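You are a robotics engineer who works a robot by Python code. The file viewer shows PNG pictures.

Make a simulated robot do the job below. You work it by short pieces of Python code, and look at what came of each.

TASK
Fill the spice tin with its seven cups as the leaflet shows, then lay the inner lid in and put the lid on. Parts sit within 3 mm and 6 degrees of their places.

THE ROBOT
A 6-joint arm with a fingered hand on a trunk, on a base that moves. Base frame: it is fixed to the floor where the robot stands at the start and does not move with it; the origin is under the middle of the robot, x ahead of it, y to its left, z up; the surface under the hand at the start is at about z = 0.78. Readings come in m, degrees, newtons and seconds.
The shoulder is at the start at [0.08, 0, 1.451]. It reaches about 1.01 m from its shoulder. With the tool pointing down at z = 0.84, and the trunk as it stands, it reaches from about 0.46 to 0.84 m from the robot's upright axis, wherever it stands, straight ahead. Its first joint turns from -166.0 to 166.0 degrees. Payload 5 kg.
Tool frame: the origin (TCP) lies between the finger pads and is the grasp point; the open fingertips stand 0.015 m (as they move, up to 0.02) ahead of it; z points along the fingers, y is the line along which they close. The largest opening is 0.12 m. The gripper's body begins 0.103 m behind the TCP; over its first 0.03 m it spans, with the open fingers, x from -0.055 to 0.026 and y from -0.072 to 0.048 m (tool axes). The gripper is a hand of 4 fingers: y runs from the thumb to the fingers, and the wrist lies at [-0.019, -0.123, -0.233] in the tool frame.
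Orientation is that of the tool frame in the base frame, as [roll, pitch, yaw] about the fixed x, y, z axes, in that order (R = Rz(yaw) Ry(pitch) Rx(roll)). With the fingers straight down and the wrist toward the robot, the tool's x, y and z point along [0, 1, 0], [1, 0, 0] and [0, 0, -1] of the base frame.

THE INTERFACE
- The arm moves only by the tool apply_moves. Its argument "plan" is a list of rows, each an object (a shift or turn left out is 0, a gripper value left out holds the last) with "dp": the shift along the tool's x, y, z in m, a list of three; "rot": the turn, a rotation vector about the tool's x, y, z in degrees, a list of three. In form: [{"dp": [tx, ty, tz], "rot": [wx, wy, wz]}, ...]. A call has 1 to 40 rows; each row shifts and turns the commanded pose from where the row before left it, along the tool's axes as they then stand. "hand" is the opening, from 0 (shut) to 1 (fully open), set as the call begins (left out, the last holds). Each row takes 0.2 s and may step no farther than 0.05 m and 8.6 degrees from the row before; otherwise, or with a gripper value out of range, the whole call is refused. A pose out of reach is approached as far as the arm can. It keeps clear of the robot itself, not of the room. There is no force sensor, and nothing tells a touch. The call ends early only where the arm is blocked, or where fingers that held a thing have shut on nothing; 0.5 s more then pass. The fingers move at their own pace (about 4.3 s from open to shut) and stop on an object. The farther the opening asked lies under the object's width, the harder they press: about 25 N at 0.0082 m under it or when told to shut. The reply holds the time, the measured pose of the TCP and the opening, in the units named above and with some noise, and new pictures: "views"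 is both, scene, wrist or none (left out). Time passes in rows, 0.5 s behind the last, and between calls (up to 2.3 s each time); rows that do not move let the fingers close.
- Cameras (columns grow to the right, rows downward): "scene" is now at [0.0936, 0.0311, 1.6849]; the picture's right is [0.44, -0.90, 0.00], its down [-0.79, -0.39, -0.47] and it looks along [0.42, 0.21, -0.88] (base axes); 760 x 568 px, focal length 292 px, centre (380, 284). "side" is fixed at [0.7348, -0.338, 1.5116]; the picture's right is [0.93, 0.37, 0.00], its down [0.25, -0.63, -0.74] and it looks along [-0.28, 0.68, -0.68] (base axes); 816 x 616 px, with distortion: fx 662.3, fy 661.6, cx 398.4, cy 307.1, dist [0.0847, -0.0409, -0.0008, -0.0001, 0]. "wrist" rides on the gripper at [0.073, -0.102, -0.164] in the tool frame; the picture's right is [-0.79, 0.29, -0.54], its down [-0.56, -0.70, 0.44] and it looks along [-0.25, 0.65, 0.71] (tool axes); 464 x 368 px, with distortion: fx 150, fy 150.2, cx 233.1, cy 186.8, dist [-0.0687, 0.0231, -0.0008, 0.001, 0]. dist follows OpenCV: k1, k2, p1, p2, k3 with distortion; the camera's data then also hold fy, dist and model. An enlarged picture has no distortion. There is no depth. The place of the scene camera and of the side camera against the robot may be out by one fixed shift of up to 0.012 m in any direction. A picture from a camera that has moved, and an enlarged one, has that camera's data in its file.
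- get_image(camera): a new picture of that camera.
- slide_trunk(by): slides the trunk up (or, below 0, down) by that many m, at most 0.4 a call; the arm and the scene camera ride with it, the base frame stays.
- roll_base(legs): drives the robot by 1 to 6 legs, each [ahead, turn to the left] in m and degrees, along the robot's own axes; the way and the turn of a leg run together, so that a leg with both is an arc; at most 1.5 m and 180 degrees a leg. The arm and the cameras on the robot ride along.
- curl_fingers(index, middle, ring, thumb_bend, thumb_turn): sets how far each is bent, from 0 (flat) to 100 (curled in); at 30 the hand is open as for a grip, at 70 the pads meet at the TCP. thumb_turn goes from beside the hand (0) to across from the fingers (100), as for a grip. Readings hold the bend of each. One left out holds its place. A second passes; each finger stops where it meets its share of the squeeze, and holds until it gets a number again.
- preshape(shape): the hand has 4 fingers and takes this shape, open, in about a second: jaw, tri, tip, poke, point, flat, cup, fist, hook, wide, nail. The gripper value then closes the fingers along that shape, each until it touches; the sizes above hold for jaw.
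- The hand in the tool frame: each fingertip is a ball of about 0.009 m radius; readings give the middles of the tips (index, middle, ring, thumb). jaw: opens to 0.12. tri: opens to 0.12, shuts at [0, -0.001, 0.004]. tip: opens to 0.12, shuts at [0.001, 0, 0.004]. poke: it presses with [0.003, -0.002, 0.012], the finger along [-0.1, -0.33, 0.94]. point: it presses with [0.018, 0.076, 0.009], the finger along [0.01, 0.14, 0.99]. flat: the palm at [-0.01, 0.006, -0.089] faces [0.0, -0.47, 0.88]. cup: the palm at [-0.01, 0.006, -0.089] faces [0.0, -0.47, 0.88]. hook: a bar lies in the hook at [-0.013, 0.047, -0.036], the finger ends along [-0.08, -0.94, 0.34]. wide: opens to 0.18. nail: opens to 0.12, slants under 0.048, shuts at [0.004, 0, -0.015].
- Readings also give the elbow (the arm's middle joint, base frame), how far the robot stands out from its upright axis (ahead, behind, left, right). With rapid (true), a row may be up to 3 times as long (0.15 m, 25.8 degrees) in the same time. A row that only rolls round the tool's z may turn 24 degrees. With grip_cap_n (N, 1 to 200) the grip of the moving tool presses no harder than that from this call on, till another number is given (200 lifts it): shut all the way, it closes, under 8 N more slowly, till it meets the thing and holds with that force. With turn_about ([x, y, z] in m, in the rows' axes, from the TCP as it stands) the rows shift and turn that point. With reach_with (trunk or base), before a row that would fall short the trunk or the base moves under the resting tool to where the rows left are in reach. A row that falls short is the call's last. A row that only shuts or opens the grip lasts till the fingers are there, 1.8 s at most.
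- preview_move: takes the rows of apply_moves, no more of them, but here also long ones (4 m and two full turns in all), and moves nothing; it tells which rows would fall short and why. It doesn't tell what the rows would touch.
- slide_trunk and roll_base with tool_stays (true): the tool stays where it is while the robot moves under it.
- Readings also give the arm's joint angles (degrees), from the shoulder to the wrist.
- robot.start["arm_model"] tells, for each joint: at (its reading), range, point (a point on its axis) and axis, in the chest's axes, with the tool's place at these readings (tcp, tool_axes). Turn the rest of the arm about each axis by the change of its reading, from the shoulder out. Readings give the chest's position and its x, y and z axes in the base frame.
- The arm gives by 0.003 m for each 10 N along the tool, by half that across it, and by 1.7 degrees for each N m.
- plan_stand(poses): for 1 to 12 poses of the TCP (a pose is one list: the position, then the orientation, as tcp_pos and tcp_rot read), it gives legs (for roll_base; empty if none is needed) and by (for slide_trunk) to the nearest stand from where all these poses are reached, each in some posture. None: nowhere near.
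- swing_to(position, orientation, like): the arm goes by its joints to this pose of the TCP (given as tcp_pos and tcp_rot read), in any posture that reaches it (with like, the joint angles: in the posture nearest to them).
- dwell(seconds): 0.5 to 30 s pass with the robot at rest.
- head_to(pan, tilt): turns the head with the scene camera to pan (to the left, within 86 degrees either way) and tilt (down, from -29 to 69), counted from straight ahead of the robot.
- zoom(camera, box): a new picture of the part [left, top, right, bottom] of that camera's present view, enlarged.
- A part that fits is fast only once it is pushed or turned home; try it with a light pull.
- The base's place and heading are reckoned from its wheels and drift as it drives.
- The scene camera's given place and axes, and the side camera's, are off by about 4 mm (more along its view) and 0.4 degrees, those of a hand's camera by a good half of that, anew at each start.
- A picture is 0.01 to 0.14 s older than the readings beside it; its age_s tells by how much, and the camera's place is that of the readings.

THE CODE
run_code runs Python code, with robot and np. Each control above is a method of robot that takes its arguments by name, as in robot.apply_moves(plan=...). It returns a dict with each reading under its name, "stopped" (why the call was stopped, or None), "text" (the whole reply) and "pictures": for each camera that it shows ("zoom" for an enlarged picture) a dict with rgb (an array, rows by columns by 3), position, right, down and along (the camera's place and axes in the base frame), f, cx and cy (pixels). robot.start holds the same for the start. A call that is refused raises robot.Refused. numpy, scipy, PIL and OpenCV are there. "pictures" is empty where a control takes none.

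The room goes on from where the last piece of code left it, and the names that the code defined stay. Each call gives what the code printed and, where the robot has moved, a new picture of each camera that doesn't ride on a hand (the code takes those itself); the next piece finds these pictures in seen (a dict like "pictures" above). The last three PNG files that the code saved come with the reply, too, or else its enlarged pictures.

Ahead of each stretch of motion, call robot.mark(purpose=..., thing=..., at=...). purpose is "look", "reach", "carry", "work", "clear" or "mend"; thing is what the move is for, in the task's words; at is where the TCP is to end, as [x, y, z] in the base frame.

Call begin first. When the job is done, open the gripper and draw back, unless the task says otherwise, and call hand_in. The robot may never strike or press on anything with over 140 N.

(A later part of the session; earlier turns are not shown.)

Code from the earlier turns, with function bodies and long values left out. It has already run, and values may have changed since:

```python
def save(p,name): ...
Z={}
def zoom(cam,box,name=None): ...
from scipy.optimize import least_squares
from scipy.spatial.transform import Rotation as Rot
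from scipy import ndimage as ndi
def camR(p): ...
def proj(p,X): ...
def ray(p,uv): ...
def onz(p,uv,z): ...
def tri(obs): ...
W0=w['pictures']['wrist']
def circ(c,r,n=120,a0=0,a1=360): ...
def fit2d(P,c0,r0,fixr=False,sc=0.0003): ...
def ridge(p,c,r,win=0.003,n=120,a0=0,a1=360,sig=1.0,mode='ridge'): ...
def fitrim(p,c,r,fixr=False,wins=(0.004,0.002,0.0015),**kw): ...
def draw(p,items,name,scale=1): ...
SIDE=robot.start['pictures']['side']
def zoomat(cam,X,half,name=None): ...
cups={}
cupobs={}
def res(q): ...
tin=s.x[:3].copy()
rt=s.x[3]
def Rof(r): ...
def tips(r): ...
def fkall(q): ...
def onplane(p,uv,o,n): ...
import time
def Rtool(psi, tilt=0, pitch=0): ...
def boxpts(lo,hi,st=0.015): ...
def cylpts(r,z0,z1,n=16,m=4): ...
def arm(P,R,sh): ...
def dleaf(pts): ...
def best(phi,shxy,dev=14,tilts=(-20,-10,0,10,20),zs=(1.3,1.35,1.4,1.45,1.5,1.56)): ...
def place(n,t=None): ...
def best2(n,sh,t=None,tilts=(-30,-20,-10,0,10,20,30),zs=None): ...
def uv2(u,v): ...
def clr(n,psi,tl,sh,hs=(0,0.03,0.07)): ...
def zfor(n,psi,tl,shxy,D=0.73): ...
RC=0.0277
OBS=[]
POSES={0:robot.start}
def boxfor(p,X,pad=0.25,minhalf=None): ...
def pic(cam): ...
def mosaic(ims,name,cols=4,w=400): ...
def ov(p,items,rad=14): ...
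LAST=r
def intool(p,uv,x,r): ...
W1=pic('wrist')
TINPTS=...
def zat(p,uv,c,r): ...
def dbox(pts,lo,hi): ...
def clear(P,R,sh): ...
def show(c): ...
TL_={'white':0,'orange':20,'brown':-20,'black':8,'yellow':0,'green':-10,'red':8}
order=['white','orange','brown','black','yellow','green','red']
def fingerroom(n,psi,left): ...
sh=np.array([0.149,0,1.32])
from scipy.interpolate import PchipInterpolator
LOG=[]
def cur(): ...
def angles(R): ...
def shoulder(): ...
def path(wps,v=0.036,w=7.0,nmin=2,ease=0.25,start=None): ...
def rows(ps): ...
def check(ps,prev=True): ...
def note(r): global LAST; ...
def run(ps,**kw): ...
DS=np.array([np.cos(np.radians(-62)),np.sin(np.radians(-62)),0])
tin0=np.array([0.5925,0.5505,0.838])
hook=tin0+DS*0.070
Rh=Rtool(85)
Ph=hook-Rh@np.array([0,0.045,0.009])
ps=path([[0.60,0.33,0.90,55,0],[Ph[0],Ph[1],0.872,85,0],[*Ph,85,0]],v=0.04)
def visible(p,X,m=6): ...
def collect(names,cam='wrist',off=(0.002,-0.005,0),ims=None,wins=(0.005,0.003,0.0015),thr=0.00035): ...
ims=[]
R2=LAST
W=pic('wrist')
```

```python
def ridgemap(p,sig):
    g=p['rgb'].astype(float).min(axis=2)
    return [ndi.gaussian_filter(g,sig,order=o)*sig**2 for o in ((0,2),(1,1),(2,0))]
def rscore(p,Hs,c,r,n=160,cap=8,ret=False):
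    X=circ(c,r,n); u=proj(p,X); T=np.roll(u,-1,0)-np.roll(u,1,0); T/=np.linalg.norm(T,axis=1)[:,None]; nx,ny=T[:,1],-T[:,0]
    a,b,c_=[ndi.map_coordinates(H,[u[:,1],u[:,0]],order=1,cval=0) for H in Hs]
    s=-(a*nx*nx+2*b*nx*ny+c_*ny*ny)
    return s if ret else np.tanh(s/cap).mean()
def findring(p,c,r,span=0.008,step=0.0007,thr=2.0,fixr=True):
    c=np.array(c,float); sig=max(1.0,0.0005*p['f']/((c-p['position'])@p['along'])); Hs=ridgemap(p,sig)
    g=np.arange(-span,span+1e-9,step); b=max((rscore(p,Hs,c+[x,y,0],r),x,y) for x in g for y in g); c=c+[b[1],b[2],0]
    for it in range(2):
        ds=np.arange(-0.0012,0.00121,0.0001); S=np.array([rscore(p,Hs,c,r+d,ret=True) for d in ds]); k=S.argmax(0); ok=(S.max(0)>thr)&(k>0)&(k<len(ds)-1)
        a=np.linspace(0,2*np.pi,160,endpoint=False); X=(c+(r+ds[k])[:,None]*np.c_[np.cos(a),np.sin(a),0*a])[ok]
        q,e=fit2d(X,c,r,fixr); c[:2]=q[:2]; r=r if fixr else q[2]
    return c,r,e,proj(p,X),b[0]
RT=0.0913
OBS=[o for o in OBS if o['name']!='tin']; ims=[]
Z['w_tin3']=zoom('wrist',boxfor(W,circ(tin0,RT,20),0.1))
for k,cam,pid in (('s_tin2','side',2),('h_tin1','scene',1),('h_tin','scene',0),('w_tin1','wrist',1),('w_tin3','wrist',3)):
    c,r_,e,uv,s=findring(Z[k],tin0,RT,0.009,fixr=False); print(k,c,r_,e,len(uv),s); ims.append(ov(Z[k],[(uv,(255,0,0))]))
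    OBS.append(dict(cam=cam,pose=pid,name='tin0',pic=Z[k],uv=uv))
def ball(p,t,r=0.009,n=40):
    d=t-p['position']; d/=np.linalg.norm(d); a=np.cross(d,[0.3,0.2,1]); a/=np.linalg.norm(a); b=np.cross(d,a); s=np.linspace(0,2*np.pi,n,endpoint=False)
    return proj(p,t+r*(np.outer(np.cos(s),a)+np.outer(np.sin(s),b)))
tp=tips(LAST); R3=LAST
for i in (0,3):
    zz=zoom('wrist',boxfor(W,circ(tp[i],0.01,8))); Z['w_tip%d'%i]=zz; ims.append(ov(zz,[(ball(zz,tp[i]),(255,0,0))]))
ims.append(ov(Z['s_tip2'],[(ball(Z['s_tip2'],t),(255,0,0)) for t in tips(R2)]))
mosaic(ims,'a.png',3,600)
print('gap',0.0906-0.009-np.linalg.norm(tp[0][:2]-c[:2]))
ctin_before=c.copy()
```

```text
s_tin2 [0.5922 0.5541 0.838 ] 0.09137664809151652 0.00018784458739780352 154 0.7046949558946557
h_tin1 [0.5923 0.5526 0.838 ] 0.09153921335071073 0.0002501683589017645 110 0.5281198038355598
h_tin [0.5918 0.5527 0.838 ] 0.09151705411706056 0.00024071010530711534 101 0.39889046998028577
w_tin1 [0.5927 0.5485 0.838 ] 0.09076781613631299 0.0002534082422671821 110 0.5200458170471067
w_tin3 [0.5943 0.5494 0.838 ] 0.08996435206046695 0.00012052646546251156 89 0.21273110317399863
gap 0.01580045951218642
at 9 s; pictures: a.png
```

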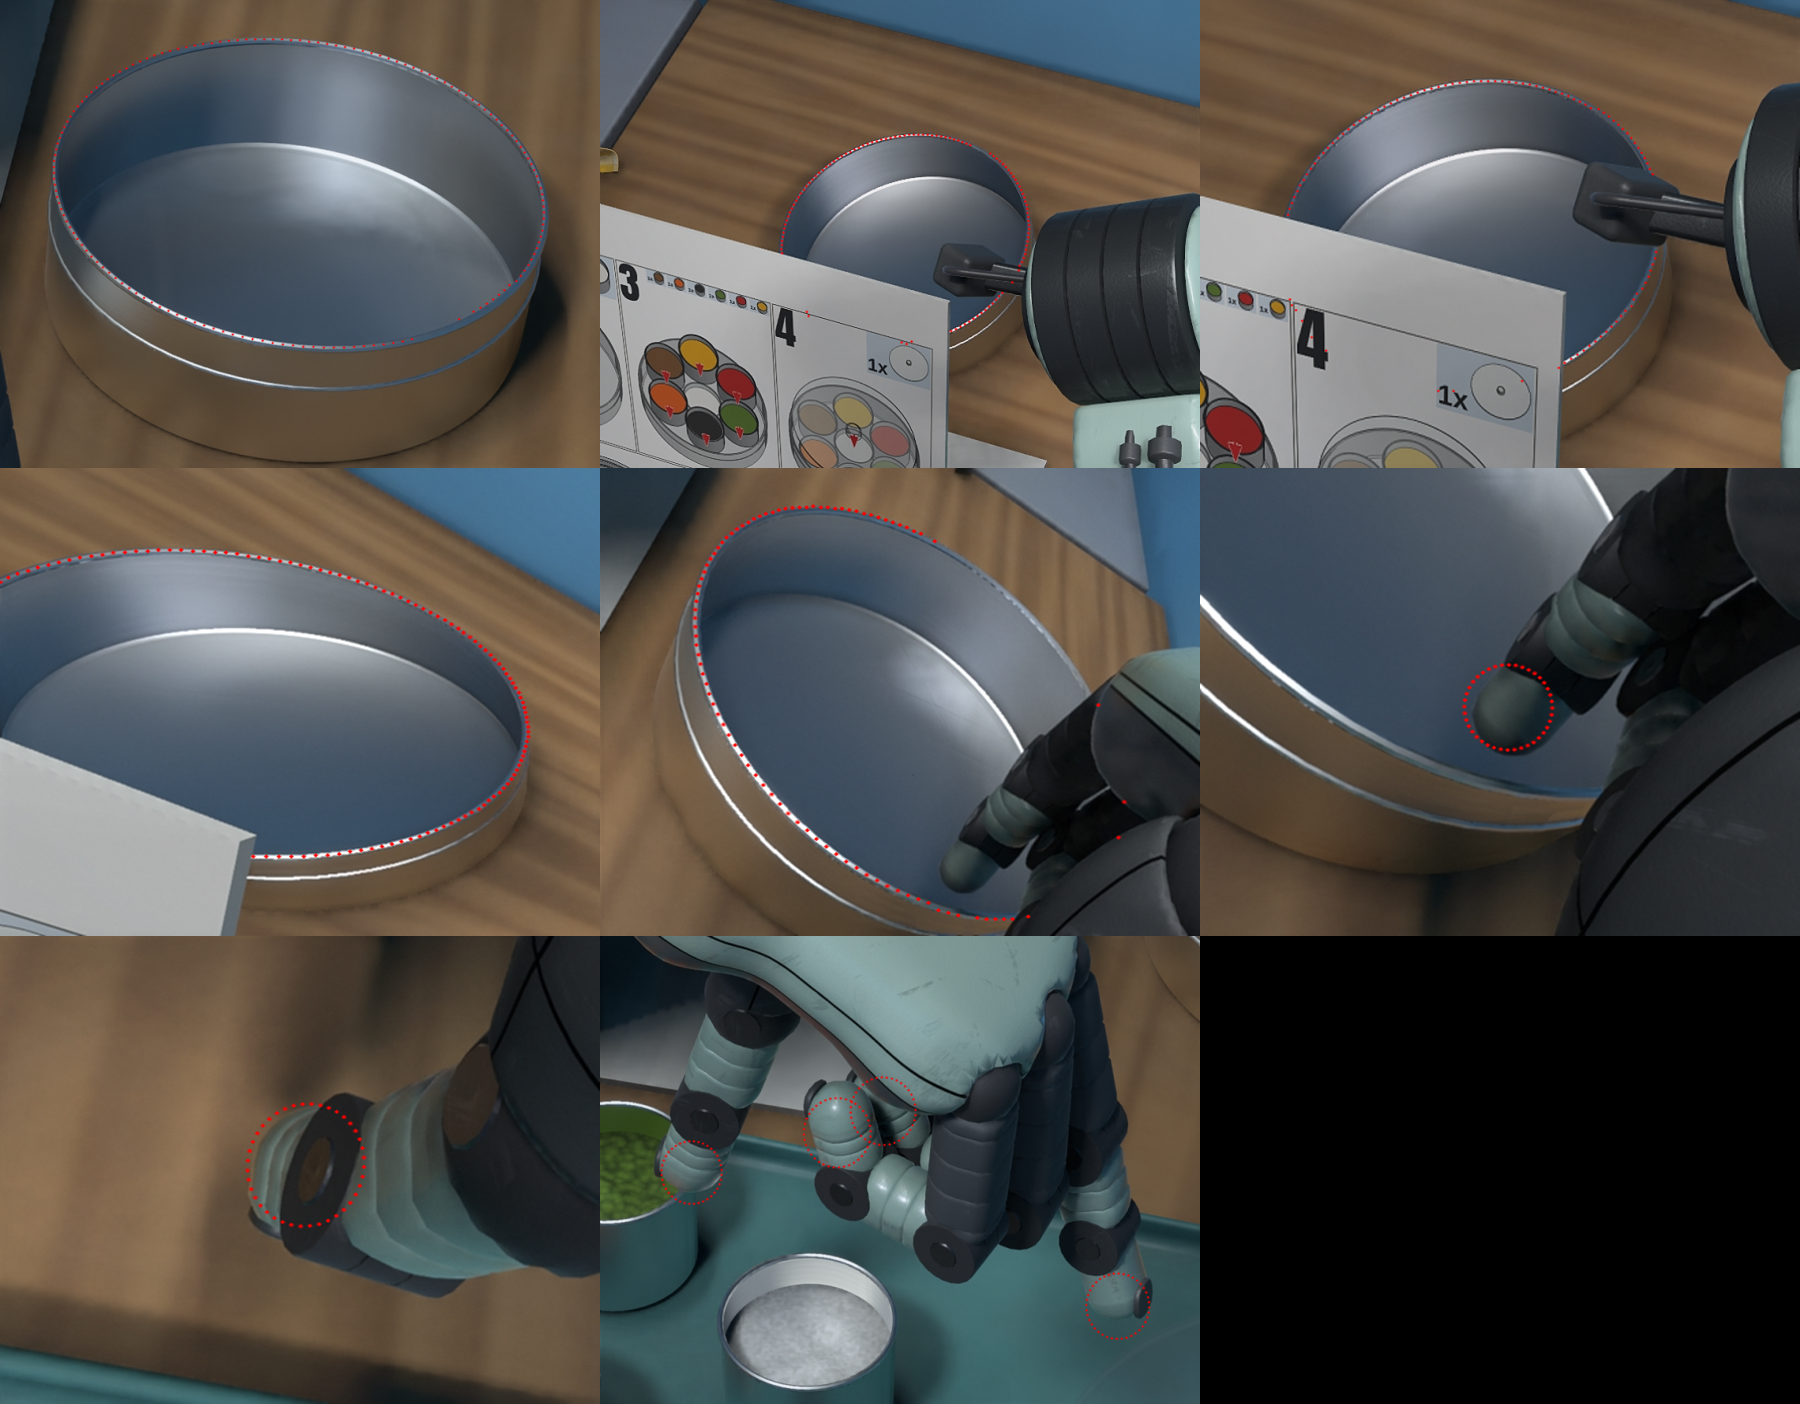

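```python
def shift(d,n=None,step=0.01,**kw):
    P,R=cur(); d=np.array(d,float); n=n or max(1,int(np.ceil(np.linalg.norm(d)/step)))
    return run([(P+d*k/n,R) for k in range(n+1)],**kw)
P,R=cur()
robot.mark(purpose='work',thing='spice tin',at=(P+DS*0.057).tolist())
shift(DS*0.019,3)
W=pic('wrist'); zz=zoom('wrist',boxfor(W,circ(tin0,RT,20),0.1),'a.png')
c,r_,e,uv,s=findring(zz,ctin_before+DS*0.003,0.08996,0.006); print(c-ctin_before,e,len(uv),s)
```

```text
t 9.9 stop None tcp [0.6303, 0.4262, 0.8324] [85.2 -0.1 -0.1] w 0.076 I [-0.0001, 0.0467, 0.0049] T [0.0001, -0.047, 0.0042] bend [44.0, 93.0, 95.0, 45.0, 100.0] chest [0.0691, 0.0004, 1.3415] q [-31.6, 30.2, 0.0, 75.8, 29.3, -82.7, -51.4]
[ 0.0043 -0.0085  0.    ] 0.00010476149728985695 83 0.3023821237293561
at 10 s; pictures: scene, side, a.png
```

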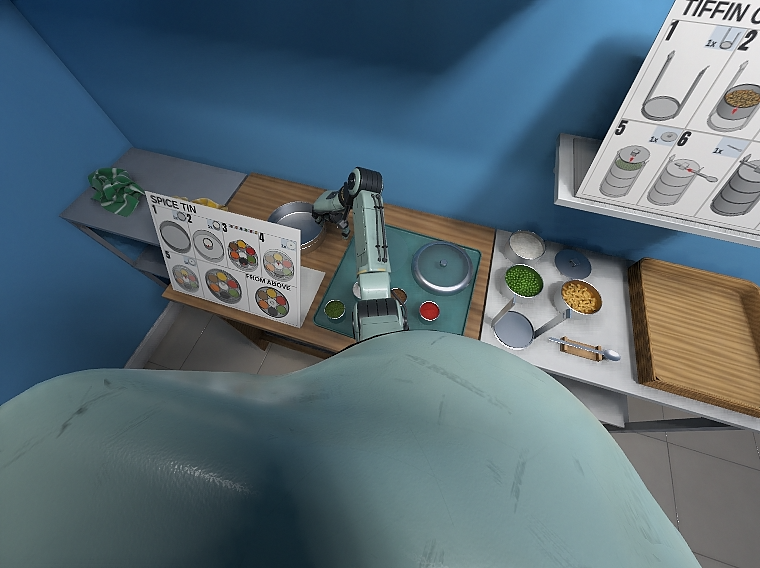

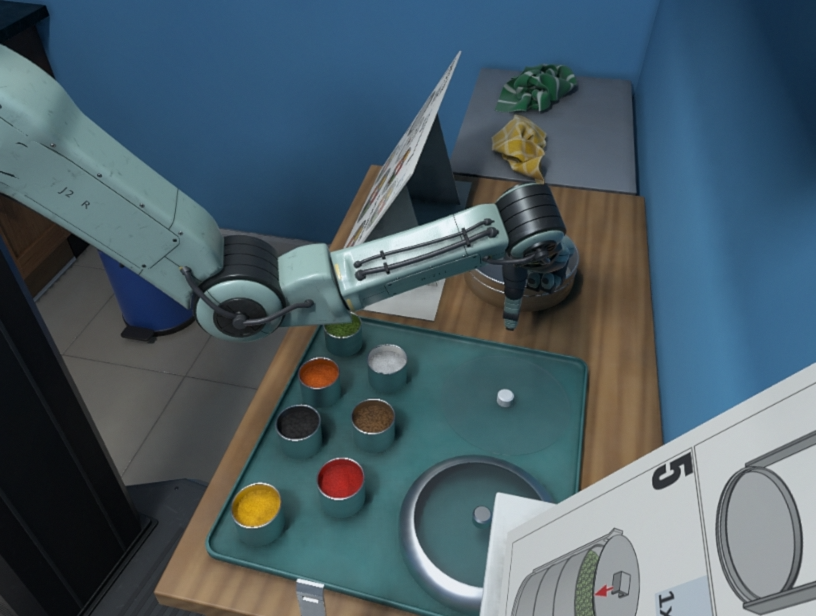

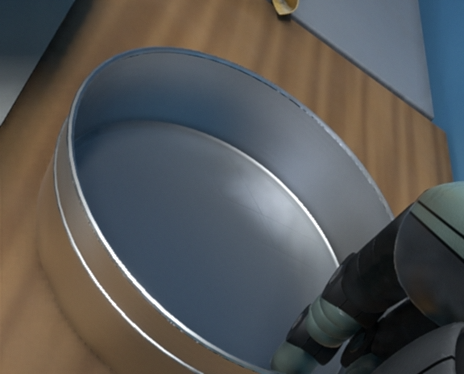

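```python
shift(DS*0.034,4)
P,R=cur()
cw=cups['white']+[0.0015,-0.0045,0]
ps=path([[*(P-DS*0.004+[0,0,0.035]),85,0],[0.60,0.33,0.878,80,0],[cw[0]+0.005,cw[1]+0.003,0.868,75,0],[cw[0],cw[1],0.853,75,0]],v=0.04)
m=check(ps)
robot.mark(purpose='reach',thing='white cup',at=[cw[0],cw[1],0.829])
if m['leaf']>0.04: run(ps)
print([ (l[0]['t'],(l[1]['position']-l[0]['tcp_pos'])@Rof(l[0])) for l in LOG])
```

```text
t 11.2 stop None tcp [0.6461, 0.3962, 0.8328] [85.1 -0.2 -0.1] w 0.0753 I [0.0005, 0.0461, 0.0055] T [0.0001, -0.047, 0.0042] bend [45.0, 93.0, 95.0, 45.0, 100.0] chest [0.0691, 0.0006, 1.3415] q [-28.2, 29.9, 0.0, 76.1, 30.5, -84.4, -54.2]
10 rows leaf 103 axis 186 shelf 249 tiffin 193 table 100 cups 79 wall 124 q6 100 D 423 Dmax 636
every row is in reach
fingertips at the last pose, as now bent (base frame): [[0.494, 0.287, 0.849], [0.493, 0.236, 0.909], [0.512, 0.226, 0.919], [0.47, 0.197, 0.85]]
t 13.7 stop None tcp [0.4833, 0.242, 0.8542] [74.9  0.  -0.1] w 0.0752 I [0.0005, 0.0461, 0.0055] T [0.0001, -0.047, 0.0042] bend [44.0, 93.0, 95.0, 45.0, 100.0] chest [0.069, 0.0004, 1.3415] q [-20.1, -0.4, 0.0, 123.3, 29.9, -98.2, -43.8]
[(4.9, array([ 0.0728, -0.1023, -0.1647])), (8.9, array([ 0.0731, -0.1027, -0.165 ])), (9.9, array([ 0.073 , -0.1024, -0.1629])), (11.2, array([ 0.0715, -0.1018, -0.1631])), (13.7, array([ 0.0726, -0.1022, -0.1643]))]
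at 14 s; pictures: scene, side
```

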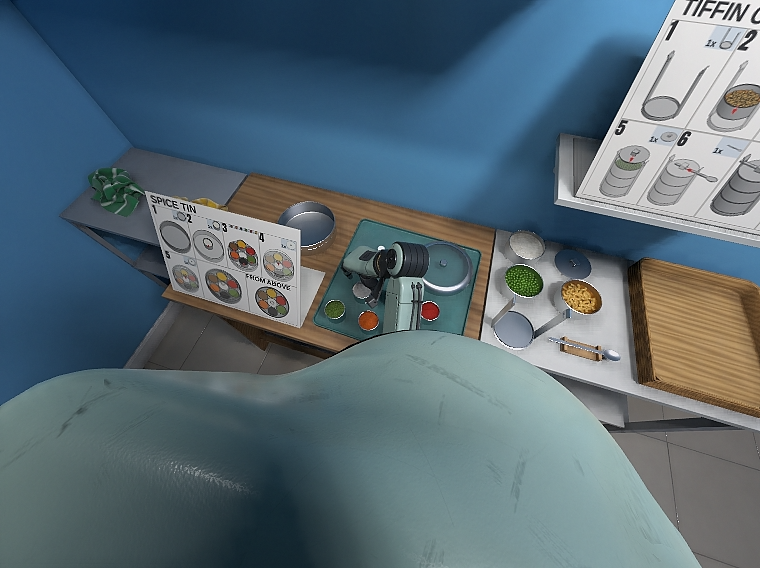

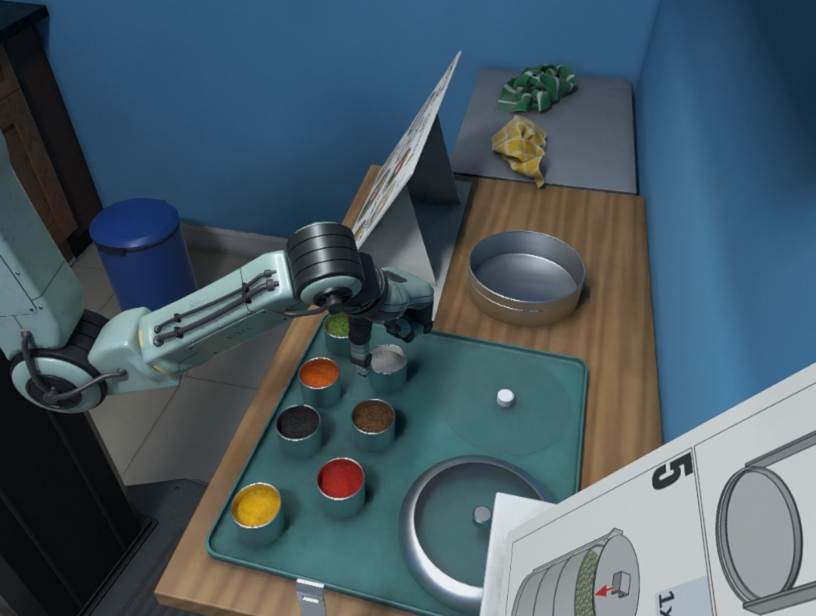

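```python
ims=[]; collect(['white','green','orange','black'],ims=ims,off=(0.001,-0.004,0)); collect(['green','orange'],'scene',(0,-0.002,0),ims)
tin1=tin0+DS*0.0435; H=pic('scene')
for cam,p in (('side',SIDE),('scene',H)):
    zz=zoom(cam,boxfor(p,circ(tin1,RT,20),0.15)); c,r_,e,uv,s=findring(zz,tin1,RT,0.009,fixr=False); print(cam,c,r_,e,len(uv),s); ims.append(ov(zz,[(uv,(255,0,0))]))
    OBS.append(dict(cam=cam,pose=len(LOG)+1,name='tin1',pic=zz,uv=uv))
mosaic(ims,'a.png',4,420)
def corr(p,e):
    R=camR(p); R2_=Rot.from_rotvec(e[3:]).as_matrix()@R; q=dict(p); q['position']=p['position']+R.T@e[:3]; q['right'],q['down'],q['along']=R2_; return q
RCT=Rot.from_matrix([camR(l[1])@Rof(l[0]) for l in LOG]+[camR(W0)@Rof(robot.start),camR(W1)@Rof(POSES[1])]).mean().as_matrix()
TC=np.array([0.073,-0.102,-0.1642])
def toolof(w):
    R=camR(w).T@RCT; return w['position']-R@TC,R
def cur(): return toolof(pic('wrist'))
P3,R3m=toolof(Z['w_tip0']); P2,R2m=toolof(LOG[0][1])
PTS=[('wrist',Z['w_tip0'],P3+R3m@np.array(R3['fingertips'][0]),np.array([(1510-1200)/600*464,(706-468)/468*Z['w_tip0']['rgb'].shape[0]]))]
def BA(prior_t=0.003):
    names=order
    def un(x):
        E={'side':x[0:6],'scene':x[6:12],'wrist':x[12:18]}; C={n:np.r_[x[22+2*i:24+2*i],x[18]] for i,n in enumerate(names)}
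        C['tin0']=np.r_[x[36:38],x[19]]; C['tin1']=np.r_[x[38:40],x[19]]; return E,C,x[20],x[21]
    def f(x,split=False):
        E,C,rc,rt_=un(x); out=[]
        for o in OBS:
            p=corr(o['pic'],E[o['cam']]); c=C[o['name']]; uv=o['uv'][::3]; X=onz(p,uv,c[2]); d=X-c; rr=np.linalg.norm(d,axis=1); n=d/rr[:,None]
            v=X-p['position']; k=1/np.sqrt(1+((v*n).sum(1)/v[:,2])**2)
            out.append((rr-(rt_ if o['name'].startswith('tin') else rc))*k/0.0003)
        if split: return out
        out=[np.sign(r)*np.sqrt(np.log1p(r*r))*0.4 for r in out]
        for cam,p,X,uv in PTS:
            p=corr(p,E[cam]); out.append((proj(p,X)[0]-uv)/p['f']*np.linalg.norm(X-p['position'])/0.0007)
        out+= [x[0:3]/0.008,x[6:9]/0.008,x[12:15]/0.002,x[3:6]/0.006,x[9:12]/0.006,x[15:18]/0.0035]
        return np.concatenate(out)
    x0=np.r_[np.zeros(18),0.83,0.838,RC,RT,np.concatenate([cups[n][:2]+[0.001,-0.003] for n in names]),tin0[:2],tin1[:2]]
    s0=least_squares(lambda x: np.r_[np.concatenate(f(x,True))*0.2,x[:18]/0.005],x0,x_scale=0.001)
    s=least_squares(f,s0.x,x_scale=0.001); sd=np.sqrt(np.diag(np.linalg.inv(s.jac.T@s.jac)))
    print('med res mm',[round(float(np.median(np.abs(r)))*0.3,2) for r in f(s.x,True)]); print('sd',sd[18:24],sd[12:15])
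    return un(s.x)
E,C,rc_,rt_=BA(); print(E); print(C,rc_,rt_,np.linalg.norm(C['tin1']-C['tin0']))
```

```text
wrist white [ 0.0037 -0.0073  0.    ] 0.00075
wrist green [ 0.0033 -0.0063  0.    ] 0.00025
wrist orange [ 0.0038 -0.0053  0.    ] 0.00018
scene green [-0.0001 -0.0028  0.    ] 0.00012
scene orange [-0.0001 -0.0025  0.    ] 8e-05
side [0.6116 0.5158 0.838 ] 0.09139317102256367 0.00010754255953544095 152 0.637549790749166
scene [0.6106 0.5138 0.838 ] 0.09146480772036841 0.0002290070027246502 126 0.6115002729808993
med res mm [0.07, 0.1, 0.37, 0.13, 0.14, 0.11, 0.1, 0.13, 0.14, 0.11, 0.18, 0.22, 0.16, 0.25, 0.13, 0.09, 0.18, 0.23, 0.19, 0.21, 0.1, 0.12, 0.17, 0.16, 0.1, 0.31, 0.18, 0.24, 0.24, 0.25, 0.09, 0.11, 0.1, 0.14, 0.21, 0.38, 0.25, 0.63, 0.24, 0.15, 0.1, 0.09, 0.15, 0.15]
sd [0.0009 0.001  0.     0.0002 0.0002 0.0002] [0.0005 0.0005 0.0007]
{'side': array([-0.0015,  0.0024, -0.0017,  0.0019, -0.0017, -0.    ]), 'scene': array([ 0.0026, -0.004 ,  0.0007,  0.0042, -0.0004, -0.0002]), 'wrist': array([-0.0011, -0.0019,  0.0003,  0.0051,  0.0006, -0.0012])}
{'white': array([0.4829, 0.2416, 0.829 ]), 'orange': array([0.4071, 0.1825, 0.829 ]), 'brown': array([0.5051, 0.142 , 0.829 ]), 'black': array([0.4204, 0.0977, 0.829 ]), 'yellow': array([ 0.4326, -0.0232,  0.829 ]), 'green': array([0.3955, 0.2813, 0.829 ]), 'red': array([0.5063, 0.0439, 0.829 ]), 'tin0': array([0.594 , 0.5509, 0.8355]), 'tin1': array([0.6134, 0.5123, 0.8355])} 0.02764924001862931 0.09139222713507886 0.043141582397248794
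at 14 s; pictures: a.png
```

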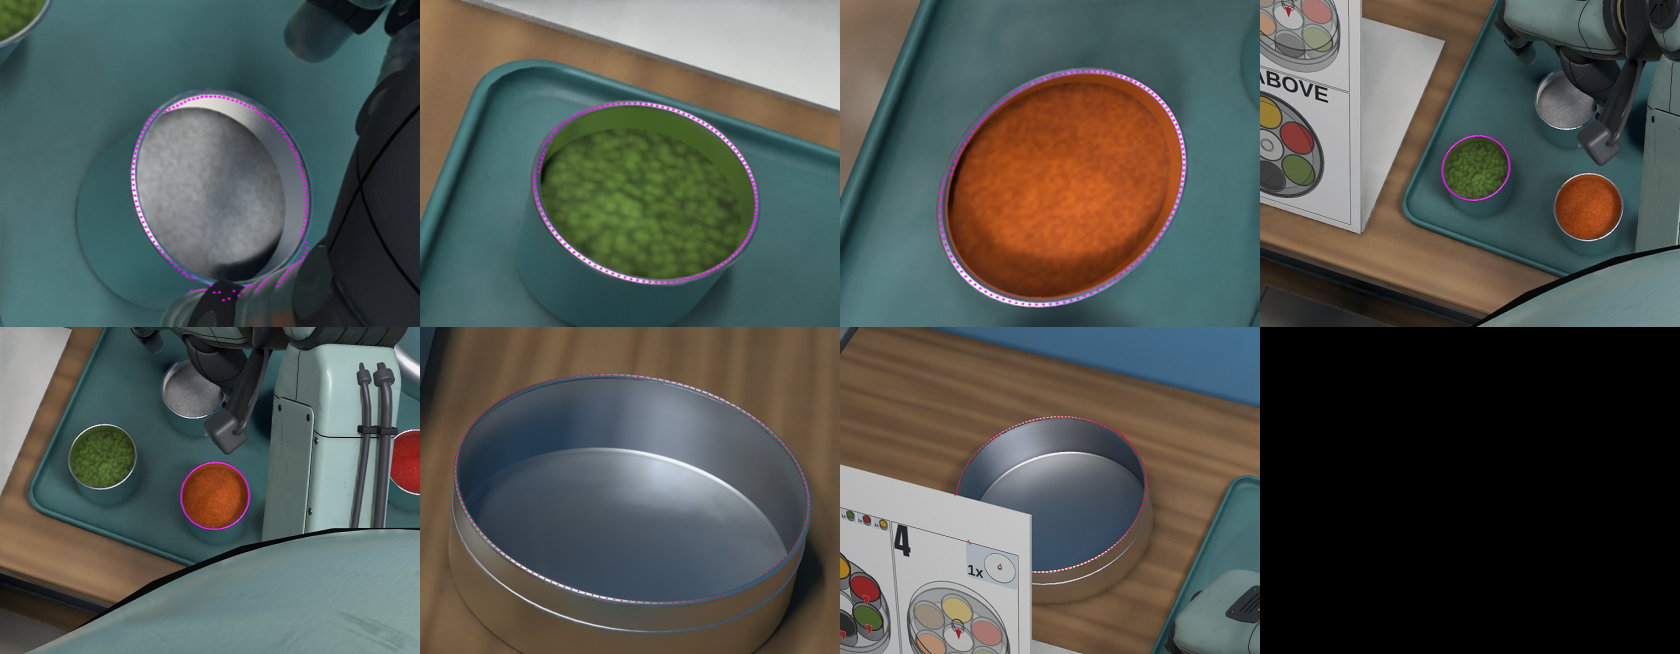

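```python
def cpic(cam): return corr(pic(cam),E[cam])
def czoom(cam,X,pad=0.3,name=None):
    return corr(zoom(cam,boxfor(cpic(cam),X,pad),name),E[cam])
cups_side=dict(cups); cups={n:C[n].copy() for n in order}; tin=C['tin1'].copy(); RC=0.02765; RT=0.0914
ps_=corr(Z['s_tin'],E['side']); print('table',zat(ps_,(400,554),C['tin0'],0.0915),'cup bottom',zat(corr(cupobs['red'][0][1],E['side']),(420,541),cups['red'],0.028))
def mid(r=None):
    f=np.array((r or LAST)['fingertips']); return (f[0]+f[3])/2
Rg=Rtool(75); Pg=cups['white']-[0,0,0.008]-Rg@mid(); print(Pg,cur()[0])
run(path([[*Pg,75,0]],v=0.015))
note(robot.apply_moves(plan=[{}],hand=0,grip_cap_n=10))
print(cur()[0],angles(cur()[1]))
zz=czoom('wrist',circ(cups['white'],0.045,12),0.2); c,r_,e,uv,s=findring(zz,cups['white'],RC,0.004); print(c-cups['white'],e,len(uv),s)
z2=czoom('side',circ(cups['white'],0.05,12),0.2); c,r_,e,uv2,s=findring(z2,cups['white'],RC,0.004); print(c-cups['white'],e,len(uv2),s)
mosaic([ov(zz,[(uv[::3],(255,0,0))]),ov(z2,[(uv2[::3],(255,0,0))])],'a.png',2,800)
```

```text
table 0.7821660316425615 cup bottom 0.7883023749441118
[0.4833 0.242  0.8259] [0.4832 0.2418 0.8541]
t 14.8 stop None tcp [0.4826, 0.244, 0.826] [75.  -0.2  0.6] w 0.0752 I [0.0005, 0.0461, 0.0055] T [0.0001, -0.047, 0.0042] bend [44.0, 93.0, 95.0, 45.0, 100.0] chest [0.069, 0.0004, 1.3415] q [-20.6, -2.0, 0.0, 120.2, 28.9, -94.2, -46.0]
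t 16.7 stop None tcp [0.4828, 0.2443, 0.8261] [75.  -0.3  0.5] w 0.049 I [-0.0003, 0.0323, 0.0048] T [0.0008, -0.0354, 0.0032] bend [53.0, 97.0, 99.0, 53.0, 100.0] chest [0.0691, 0.0004, 1.3415] q [-20.6, -2.0, 0.0, 120.2, 29.0, -94.1, -46.0]
[0.4821 0.2432 0.8253] [74.8196 -0.0944  0.4188]
[-0.0008  0.0004  0.    ] 9.879038955919184e-05 80 0.2900861921266793
[-0.      0.0004  0.    ] 0.00022171428104864402 95 0.27623385345988816
at 17 s; pictures: scene, side, a.png
```

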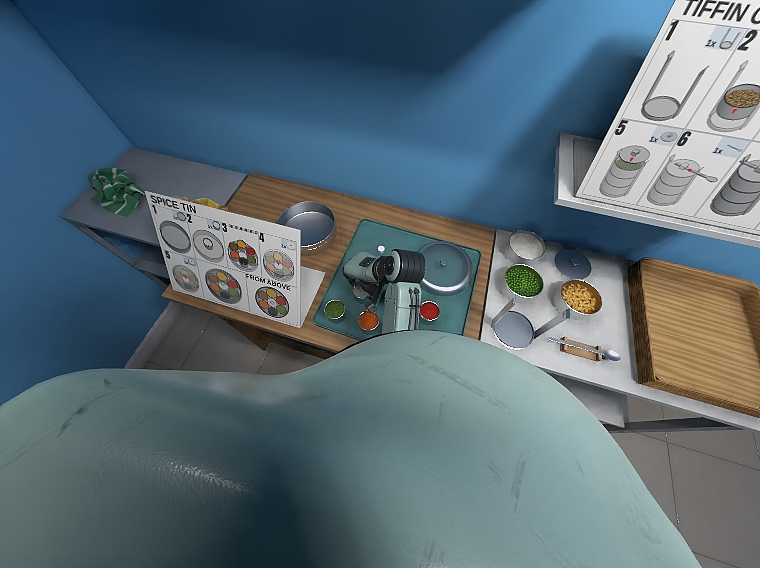

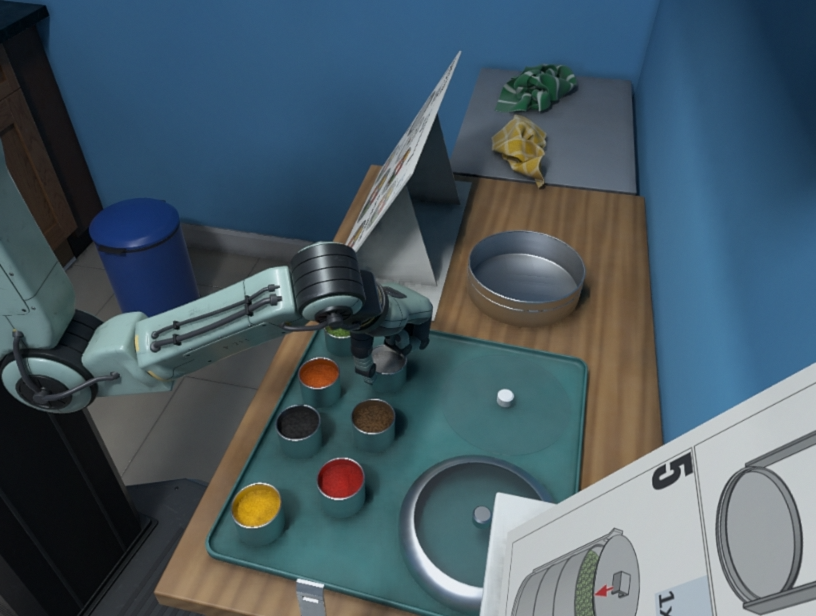

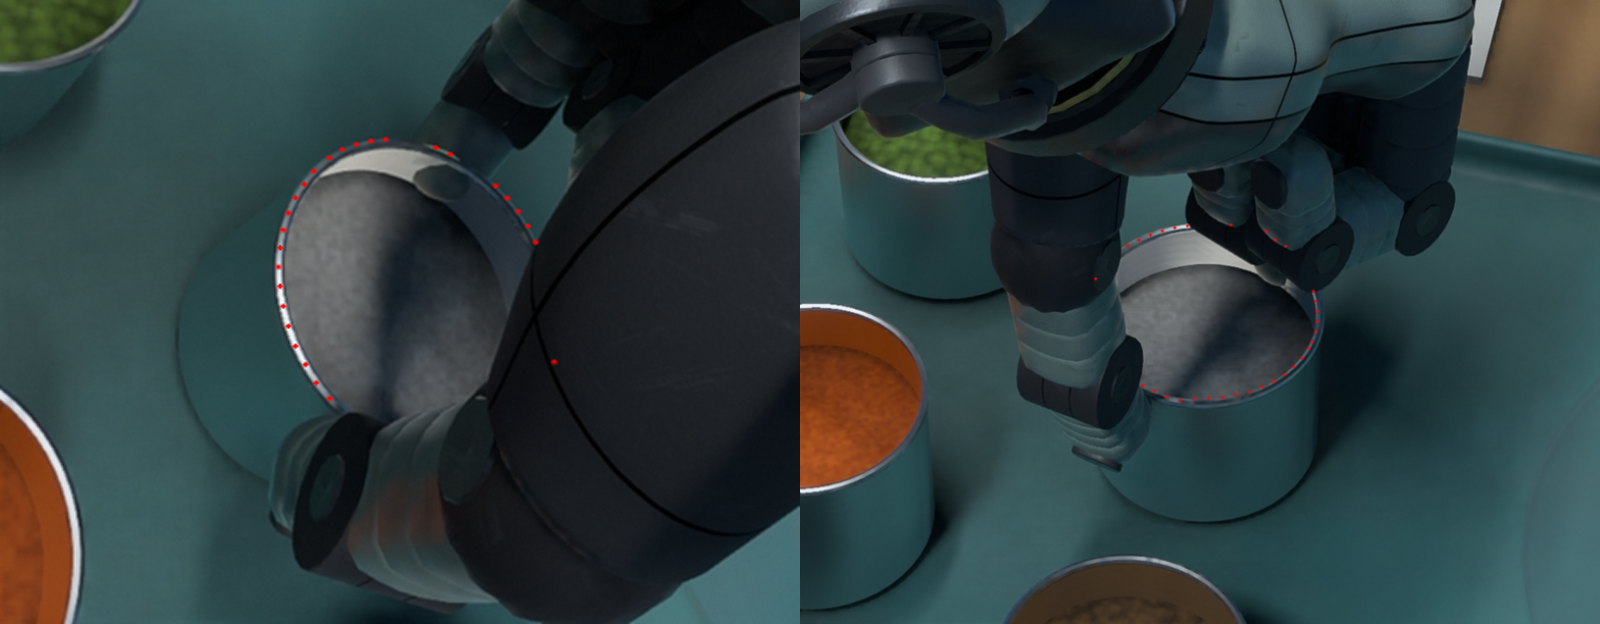

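```python
P,R=cur(); held=R.T@(cups['white']+[-0.0006,0.0004,0]-P); print(held)
ZR=0.8247
Rp=Rtool(90); Pp=np.r_[tin[:2],ZR]-Rp@held
ps=path([[P[0]+0.005,P[1],0.878,75,0],[0.585,0.36,0.887,84,0],[Pp[0],Pp[1]-0.008,0.882,90,0],[Pp[0],Pp[1],Pp[2]+0.010,90,0]],v=0.032)
m=check(ps)
robot.mark(purpose='carry',thing='white cup',at=Pp.tolist())
run(ps,hand=0,grip_cap_n=6)
def fit3d(obs,c0,r,z_sd=0.01):
    # rim pose (centre, tilt) from ridge points in one or more pictures
    def f(x):
        n=np.array([x[3],x[4],1]); n/=np.linalg.norm(n); out=[]
        for p,uv in obs: out.append((np.linalg.norm(onplane(p,uv,x[:3],n)-x[:3],axis=1)-r)/0.0002)
        return np.r_[np.concatenate(out),(x[2]-c0[2])/z_sd,x[3:]/0.2]
    return least_squares(f,np.r_[c0,0,0],loss='cauchy',x_scale=[1e-3]*3+[0.03]*2).x
P,R=cur(); ce=P+R@held; print('expected',ce,'tin',tin)
ims=[]
for cam in ('wrist','side','scene'):
    zz=czoom(cam,circ(ce,0.04,12),0.2); c,r_,e,uv,s=findring(zz,ce,RC,0.005); print(cam,'cup',c-ce,round(e,5),len(uv),round(s,2)); ims.append(ov(zz,[(uv[::3],(255,0,0))]))
    zz=czoom(cam,circ(tin,RT,12),0.15); c,r_,e,uv,s=findring(zz,tin,RT,0.003); print(cam,'tin',c-tin,round(e,5),len(uv),round(s,2)); ims.append(ov(zz,[(uv[::3],(255,0,0))]))
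mosaic(ims[::2]+ims[1::2],'a.png',3,600)
```

```text
[-0.0005 -0.0011 -0.0038]
18 rows leaf 49 axis 101 shelf 252 tiffin 194 table 93 cups 53 wall 138 q6 102 D 416 Dmax 680
every row is in reach
fingertips at the last pose, as now bent (base frame): [[0.612, 0.546, 0.827], [0.624, 0.508, 0.895], [0.645, 0.505, 0.904], [0.612, 0.477, 0.829]]
t 20.7 stop None tcp [0.6115, 0.5145, 0.8326] [90.2  0.2 -0.2] w 0.0491 I [-0.0003, 0.0323, 0.0048] T [0.0008, -0.0354, 0.0032] bend [53.0, 100.0, 100.0, 53.0, 100.0] chest [0.0692, 0.0006, 1.3415] q [-38.9, 37.7, 0.0, 62.5, 29.1, -76.7, -51.9]
expected [0.6118 0.5123 0.8364] tin [0.6134 0.5123 0.8355]
wrist cup [-0.0005  0.0005  0.    ] 0.00021 96 0.24
wrist tin [0.0001 0.0027 0.    ] 0.00029 121 0.59
side cup [ 0.002  -0.0027  0.    ] 0.0003 98 0.24
side tin [-0.0001  0.0003  0.    ] 0.00011 119 0.49
scene cup [-0.0004 -0.0018  0.    ] 0.0003 98 0.17
scene tin [-0.0002  0.0001  0.    ] 0.00018 65 0.28
at 21 s; pictures: scene, side, a.png
```

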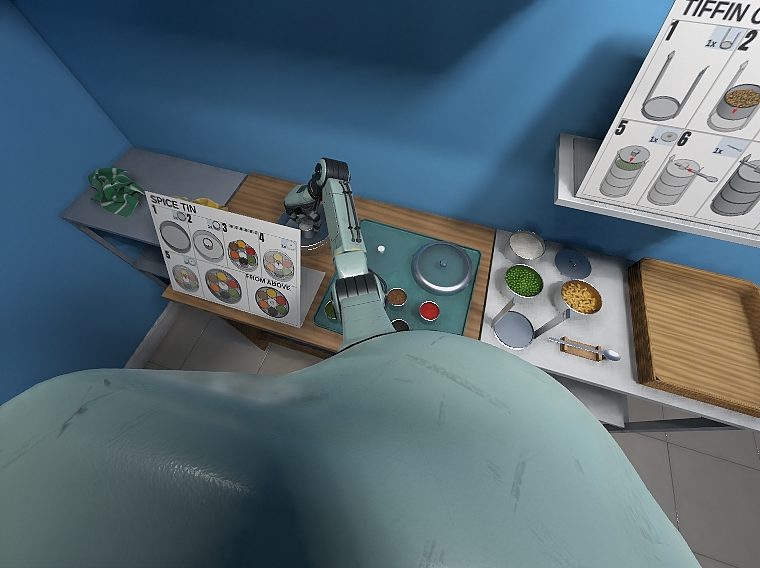

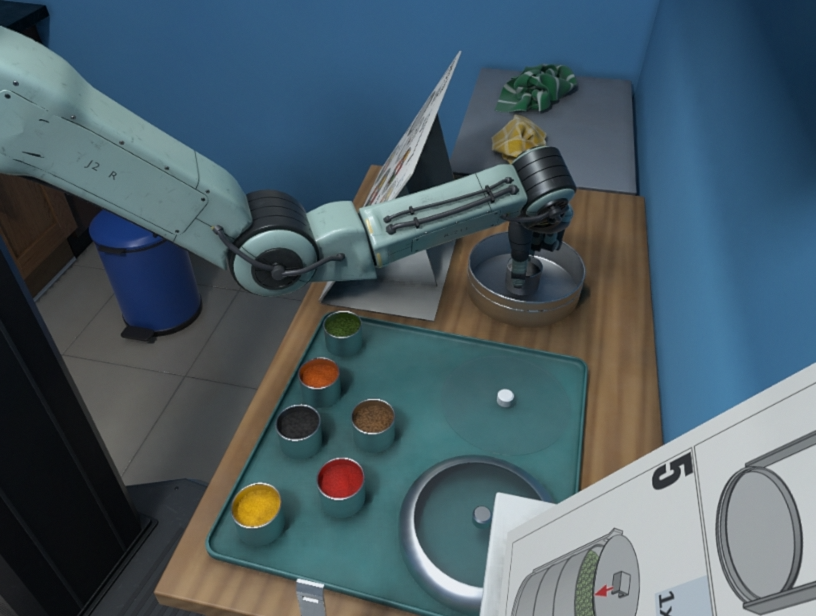

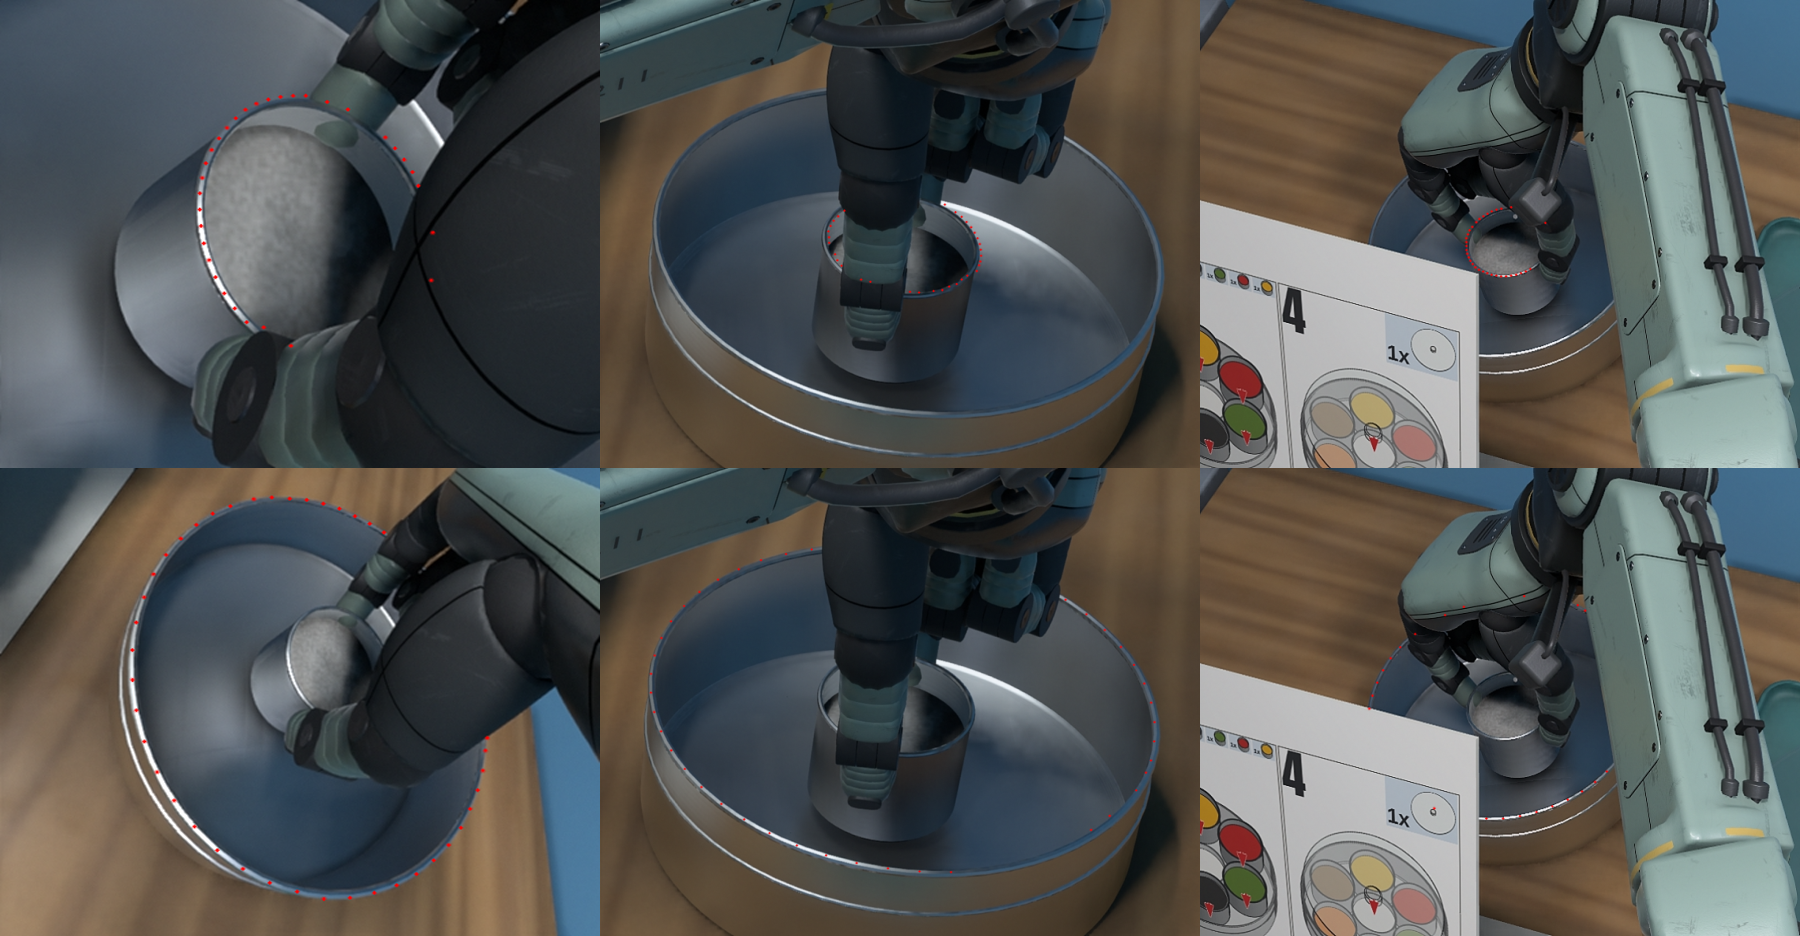

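```python
from scipy.optimize import minimize
class Ed:
    def __init__(s,p,sigs=(2.0,0.9)):
        s.p=p; s.R=camR(p); g=np.sqrt(p['rgb'].astype(float)+10)*20
        s.G=[(np.stack([ndi.gaussian_filter(g[...,k],sg,order=(0,1))*sg for k in range(3)],-1).astype(np.float32),np.stack([ndi.gaussian_filter(g[...,k],sg,order=(1,0))*sg for k in range(3)],-1).astype(np.float32)) for sg in sigs]
    def pr(s,X):
        c=(X-s.p['position'])@s.R.T; return np.c_[s.p['f']*c[:,0]/c[:,2]+s.p['cx'],s.p['f']*c[:,1]/c[:,2]+s.p['cy']]
    def sil(s,c,r,rm,tilt=(0,0),n=180):
        a=np.linspace(0,2*np.pi,n,endpoint=False); nn=np.array([tilt[0],tilt[1],1.]); nn/=np.linalg.norm(nn); e1=np.cross([0,1,0],nn); e1/=np.linalg.norm(e1); e2=np.cross(nn,e1)
        X=c+r*(np.outer(np.cos(a),e1)+np.outer(np.sin(a),e2)); T=-np.outer(np.sin(a),e1)+np.outer(np.cos(a),e2)
        o=np.cross(X-s.p['position'],T); o/=np.linalg.norm(o,axis=1)[:,None]
        return [s.pr(X+k*rm*o) for k in ((1,-1) if rm>0 else (1,))]
    def samp(s,A,u):
        H,Wd=A.shape[:2]; ok=(u[:,0]>1)&(u[:,1]>1)&(u[:,0]<Wd-2)&(u[:,1]<H-2); u=np.where(ok[:,None],u,2.); i=u.astype(int); f=u-i; x,y=i[:,0],i[:,1]; fx,fy=f[:,:1],f[:,1:]
        return ((A[y,x]*(1-fx)+A[y,x+1]*fx)*(1-fy)+(A[y+1,x]*(1-fx)+A[y+1,x+1]*fx)*fy)*ok[:,None]
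    def score(s,c,r,rm,lv=1,tilt=(0,0),cap=5.):
        tot=0; S=s.sil(c,r,rm,tilt)
        for u in S:
            T=np.roll(u,-1,0)-np.roll(u,1,0); T/=np.linalg.norm(T,axis=1)[:,None]; gx=s.samp(s.G[lv][0],u); gy=s.samp(s.G[lv][1],u)
            gn=np.linalg.norm(gx*T[:,1:]-gy*T[:,:1],axis=1); gt=np.linalg.norm(gx*T[:,:1]+gy*T[:,1:],axis=1)
            tot+=np.log1p(np.clip(gn-2*gt,0,None)/cap).mean()
        return tot/len(S)
def opt(f,n,step=0.0004):
    st=np.broadcast_to(step,(n,)); s=minimize(lambda x:-f(x*st),np.zeros(n),method='Nelder-Mead',options=dict(initial_simplex=np.r_[np.zeros((1,n)),np.eye(n)],xatol=0.02,fatol=1e-5,maxiter=1500)); return s.x*st,-s.fun
def ring2(eds,c,r,rm,span=0.004,step=0.0006,freez=False,tilt=(0,0)):
    c=np.array(c,float); sc_=lambda d,lv: sum(e.score(c+d,r,rm,lv,tilt) for e in eds)/len(eds)
    g=np.arange(-span,span+1e-9,step); L=sorted([(sc_(np.array([x,y,0]),1)+sc_(np.array([x,y,0]),0),x,y) for x in g for y in g],reverse=True)[:4]
    best=(-1,None)
    for _,x,y in L:
        d0=np.array([x,y,0]); k=3 if freez else 2; d,s=opt(lambda q: sc_(d0+np.r_[q,0][:3],1),k)
        if s>best[0]: best=(s,d0+np.r_[d,0][:3])
    return c+best[1],best[0]
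t0=time.time()
for o in OBS:
    if o['pose']>=2 and (o['cam']!='scene') :
        e=Ed(corr(o['pic'],E[o['cam']])); isT=o['name'].startswith('tin'); r0=RT if isT else 0.0277
        c,s=ring2([e],C[o['name']],r0,0.0008,0.0018)
        d,s2=opt(lambda q:e.score(c+np.r_[q[:2],0],r0+q[2],0.0008+q[3]),4,0.0002)
        print(o['cam'],o['pose'],o['name'],(c+np.r_[d[:2],0]-C[o['name']])*1000,round((r0+d[2])*1e3,2),round(0.8+d[3]*1e3,2),round(s,2),round(s2,2))
print(time.time()-t0)
```

```text
wrist 2 white [ 0.1803 -0.3373  0.    ] 27.57 0.63 1.46 1.7
wrist 2 orange [-0.3612 -0.1436  0.    ] 27.7 0.76 1.93 1.94
wrist 2 black [-0.316  -0.2509  0.    ] 27.67 0.61 2.11 2.28
wrist 2 green [-0.0138  0.1679  0.    ] 27.75 0.87 1.77 1.79
wrist 2 red [-0.4489 -0.3283  0.    ] 27.69 0.59 2.06 2.22
side 2 tin0 [ 0.1752 -0.2568  0.    ] 91.4 0.54 1.27 1.47
wrist 3 tin0 [-0.4914  1.0101  0.    ] 90.49 0.51 0.97 1.13
wrist 6 green [ 0.0265 -0.3933  0.    ] 27.47 0.52 1.61 1.96
wrist 6 orange [0.5299 0.4496 0.    ] 27.6 0.87 1.7 1.78
side 6 tin1 [0.0738 0.0826 0.    ] 91.41 0.54 1.31 1.52
2.0542380809783936
at 21 s; pictures: none, as the robot has not moved
```

```python
RC=0.02768; RM=0.00057; RR=0.0595
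def moved(p,d): q=dict(p); q['position']=p['position']+d; return q
def frame(cams=('side','scene','wrist'),ims=None,wspan=0.005):
    # per camera: shift that puts the tin's rim at `tin`
    D={}
    for cam in cams:
        e=Ed(czoom(cam,circ(tin,RT,24),0.08)); c,s=ring2([e],tin,RT,RM,wspan if cam=='wrist' else 0.0025,freez=(cam=='wrist')); D[cam]=tin-c
        print(' ',cam,'tin',((c-tin)*1000).round(1),round(s,2))
        if ims is not None: ims.append(ov(e.p,[(u[::6],(255,0,0)) for u in e.sil(c,RT,RM)],10))
    return D
def cupfit(c0,D,ims=None,span=0.004,freez=True,tilt=False,name=''):
    eds={cam:Ed(moved(czoom(cam,circ(c0,0.034,12),0.12),d),(2.5,1.1)) for cam,d in D.items()}
    best=max((ring2(list(eds.values()),c0+[0,0,dz],RC,RM,span,0.0008,freez) for dz in ((-0.002,0,0.002) if freez else (0,))),key=lambda x:x[1]); c=best[0]; tl=np.zeros(2)
    if tilt:
        d,s=opt(lambda q:sum(e.score(c+q[:3],RC,RM,1,q[3:]) for e in eds.values()),5,[0.0003]*3+[0.015]*2); c=c+d[:3]; tl=d[3:]
    per={}
    for cam,e in eds.items():
        d,s=opt(lambda q:e.score(c+np.r_[q,0],RC,RM,1,tl),2,0.0002); per[cam]=((d*1000).round(1).tolist(),round(float(s),2))
        if ims is not None: ims.append(ov(e.p,[(u[::6],(255,0,255)) for u in e.sil(c,RC,RM,tl)],10))
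    print(' ',name,'rim',c,'off place mm',((c[:2]-place(name))*1000).round(1),'tilt',np.degrees(tl).round(1),per); return c
ims=[]; D=frame(ims=ims); c=cupfit(ce+D['wrist'],D,ims,tilt=True,name='white'); mosaic(ims,'a.png',3,600)
```

```text
side tin [0.  0.2 0. ] 1.19
  scene tin [-0.2  0.1  0. ] 0.67
  wrist tin [-0.3  3.   0.6] 1.23
  white rim [0.6126 0.5086 0.8358] off place mm [-0.9 -3.7] tilt [-0.5  0.2] {'side': ([0.1, 0.1], 0.97), 'scene': ([0.3, 0.2], 0.78), 'wrist': ([-0.2, -0.1], 0.86)}
at 21 s; pictures: a.png
```

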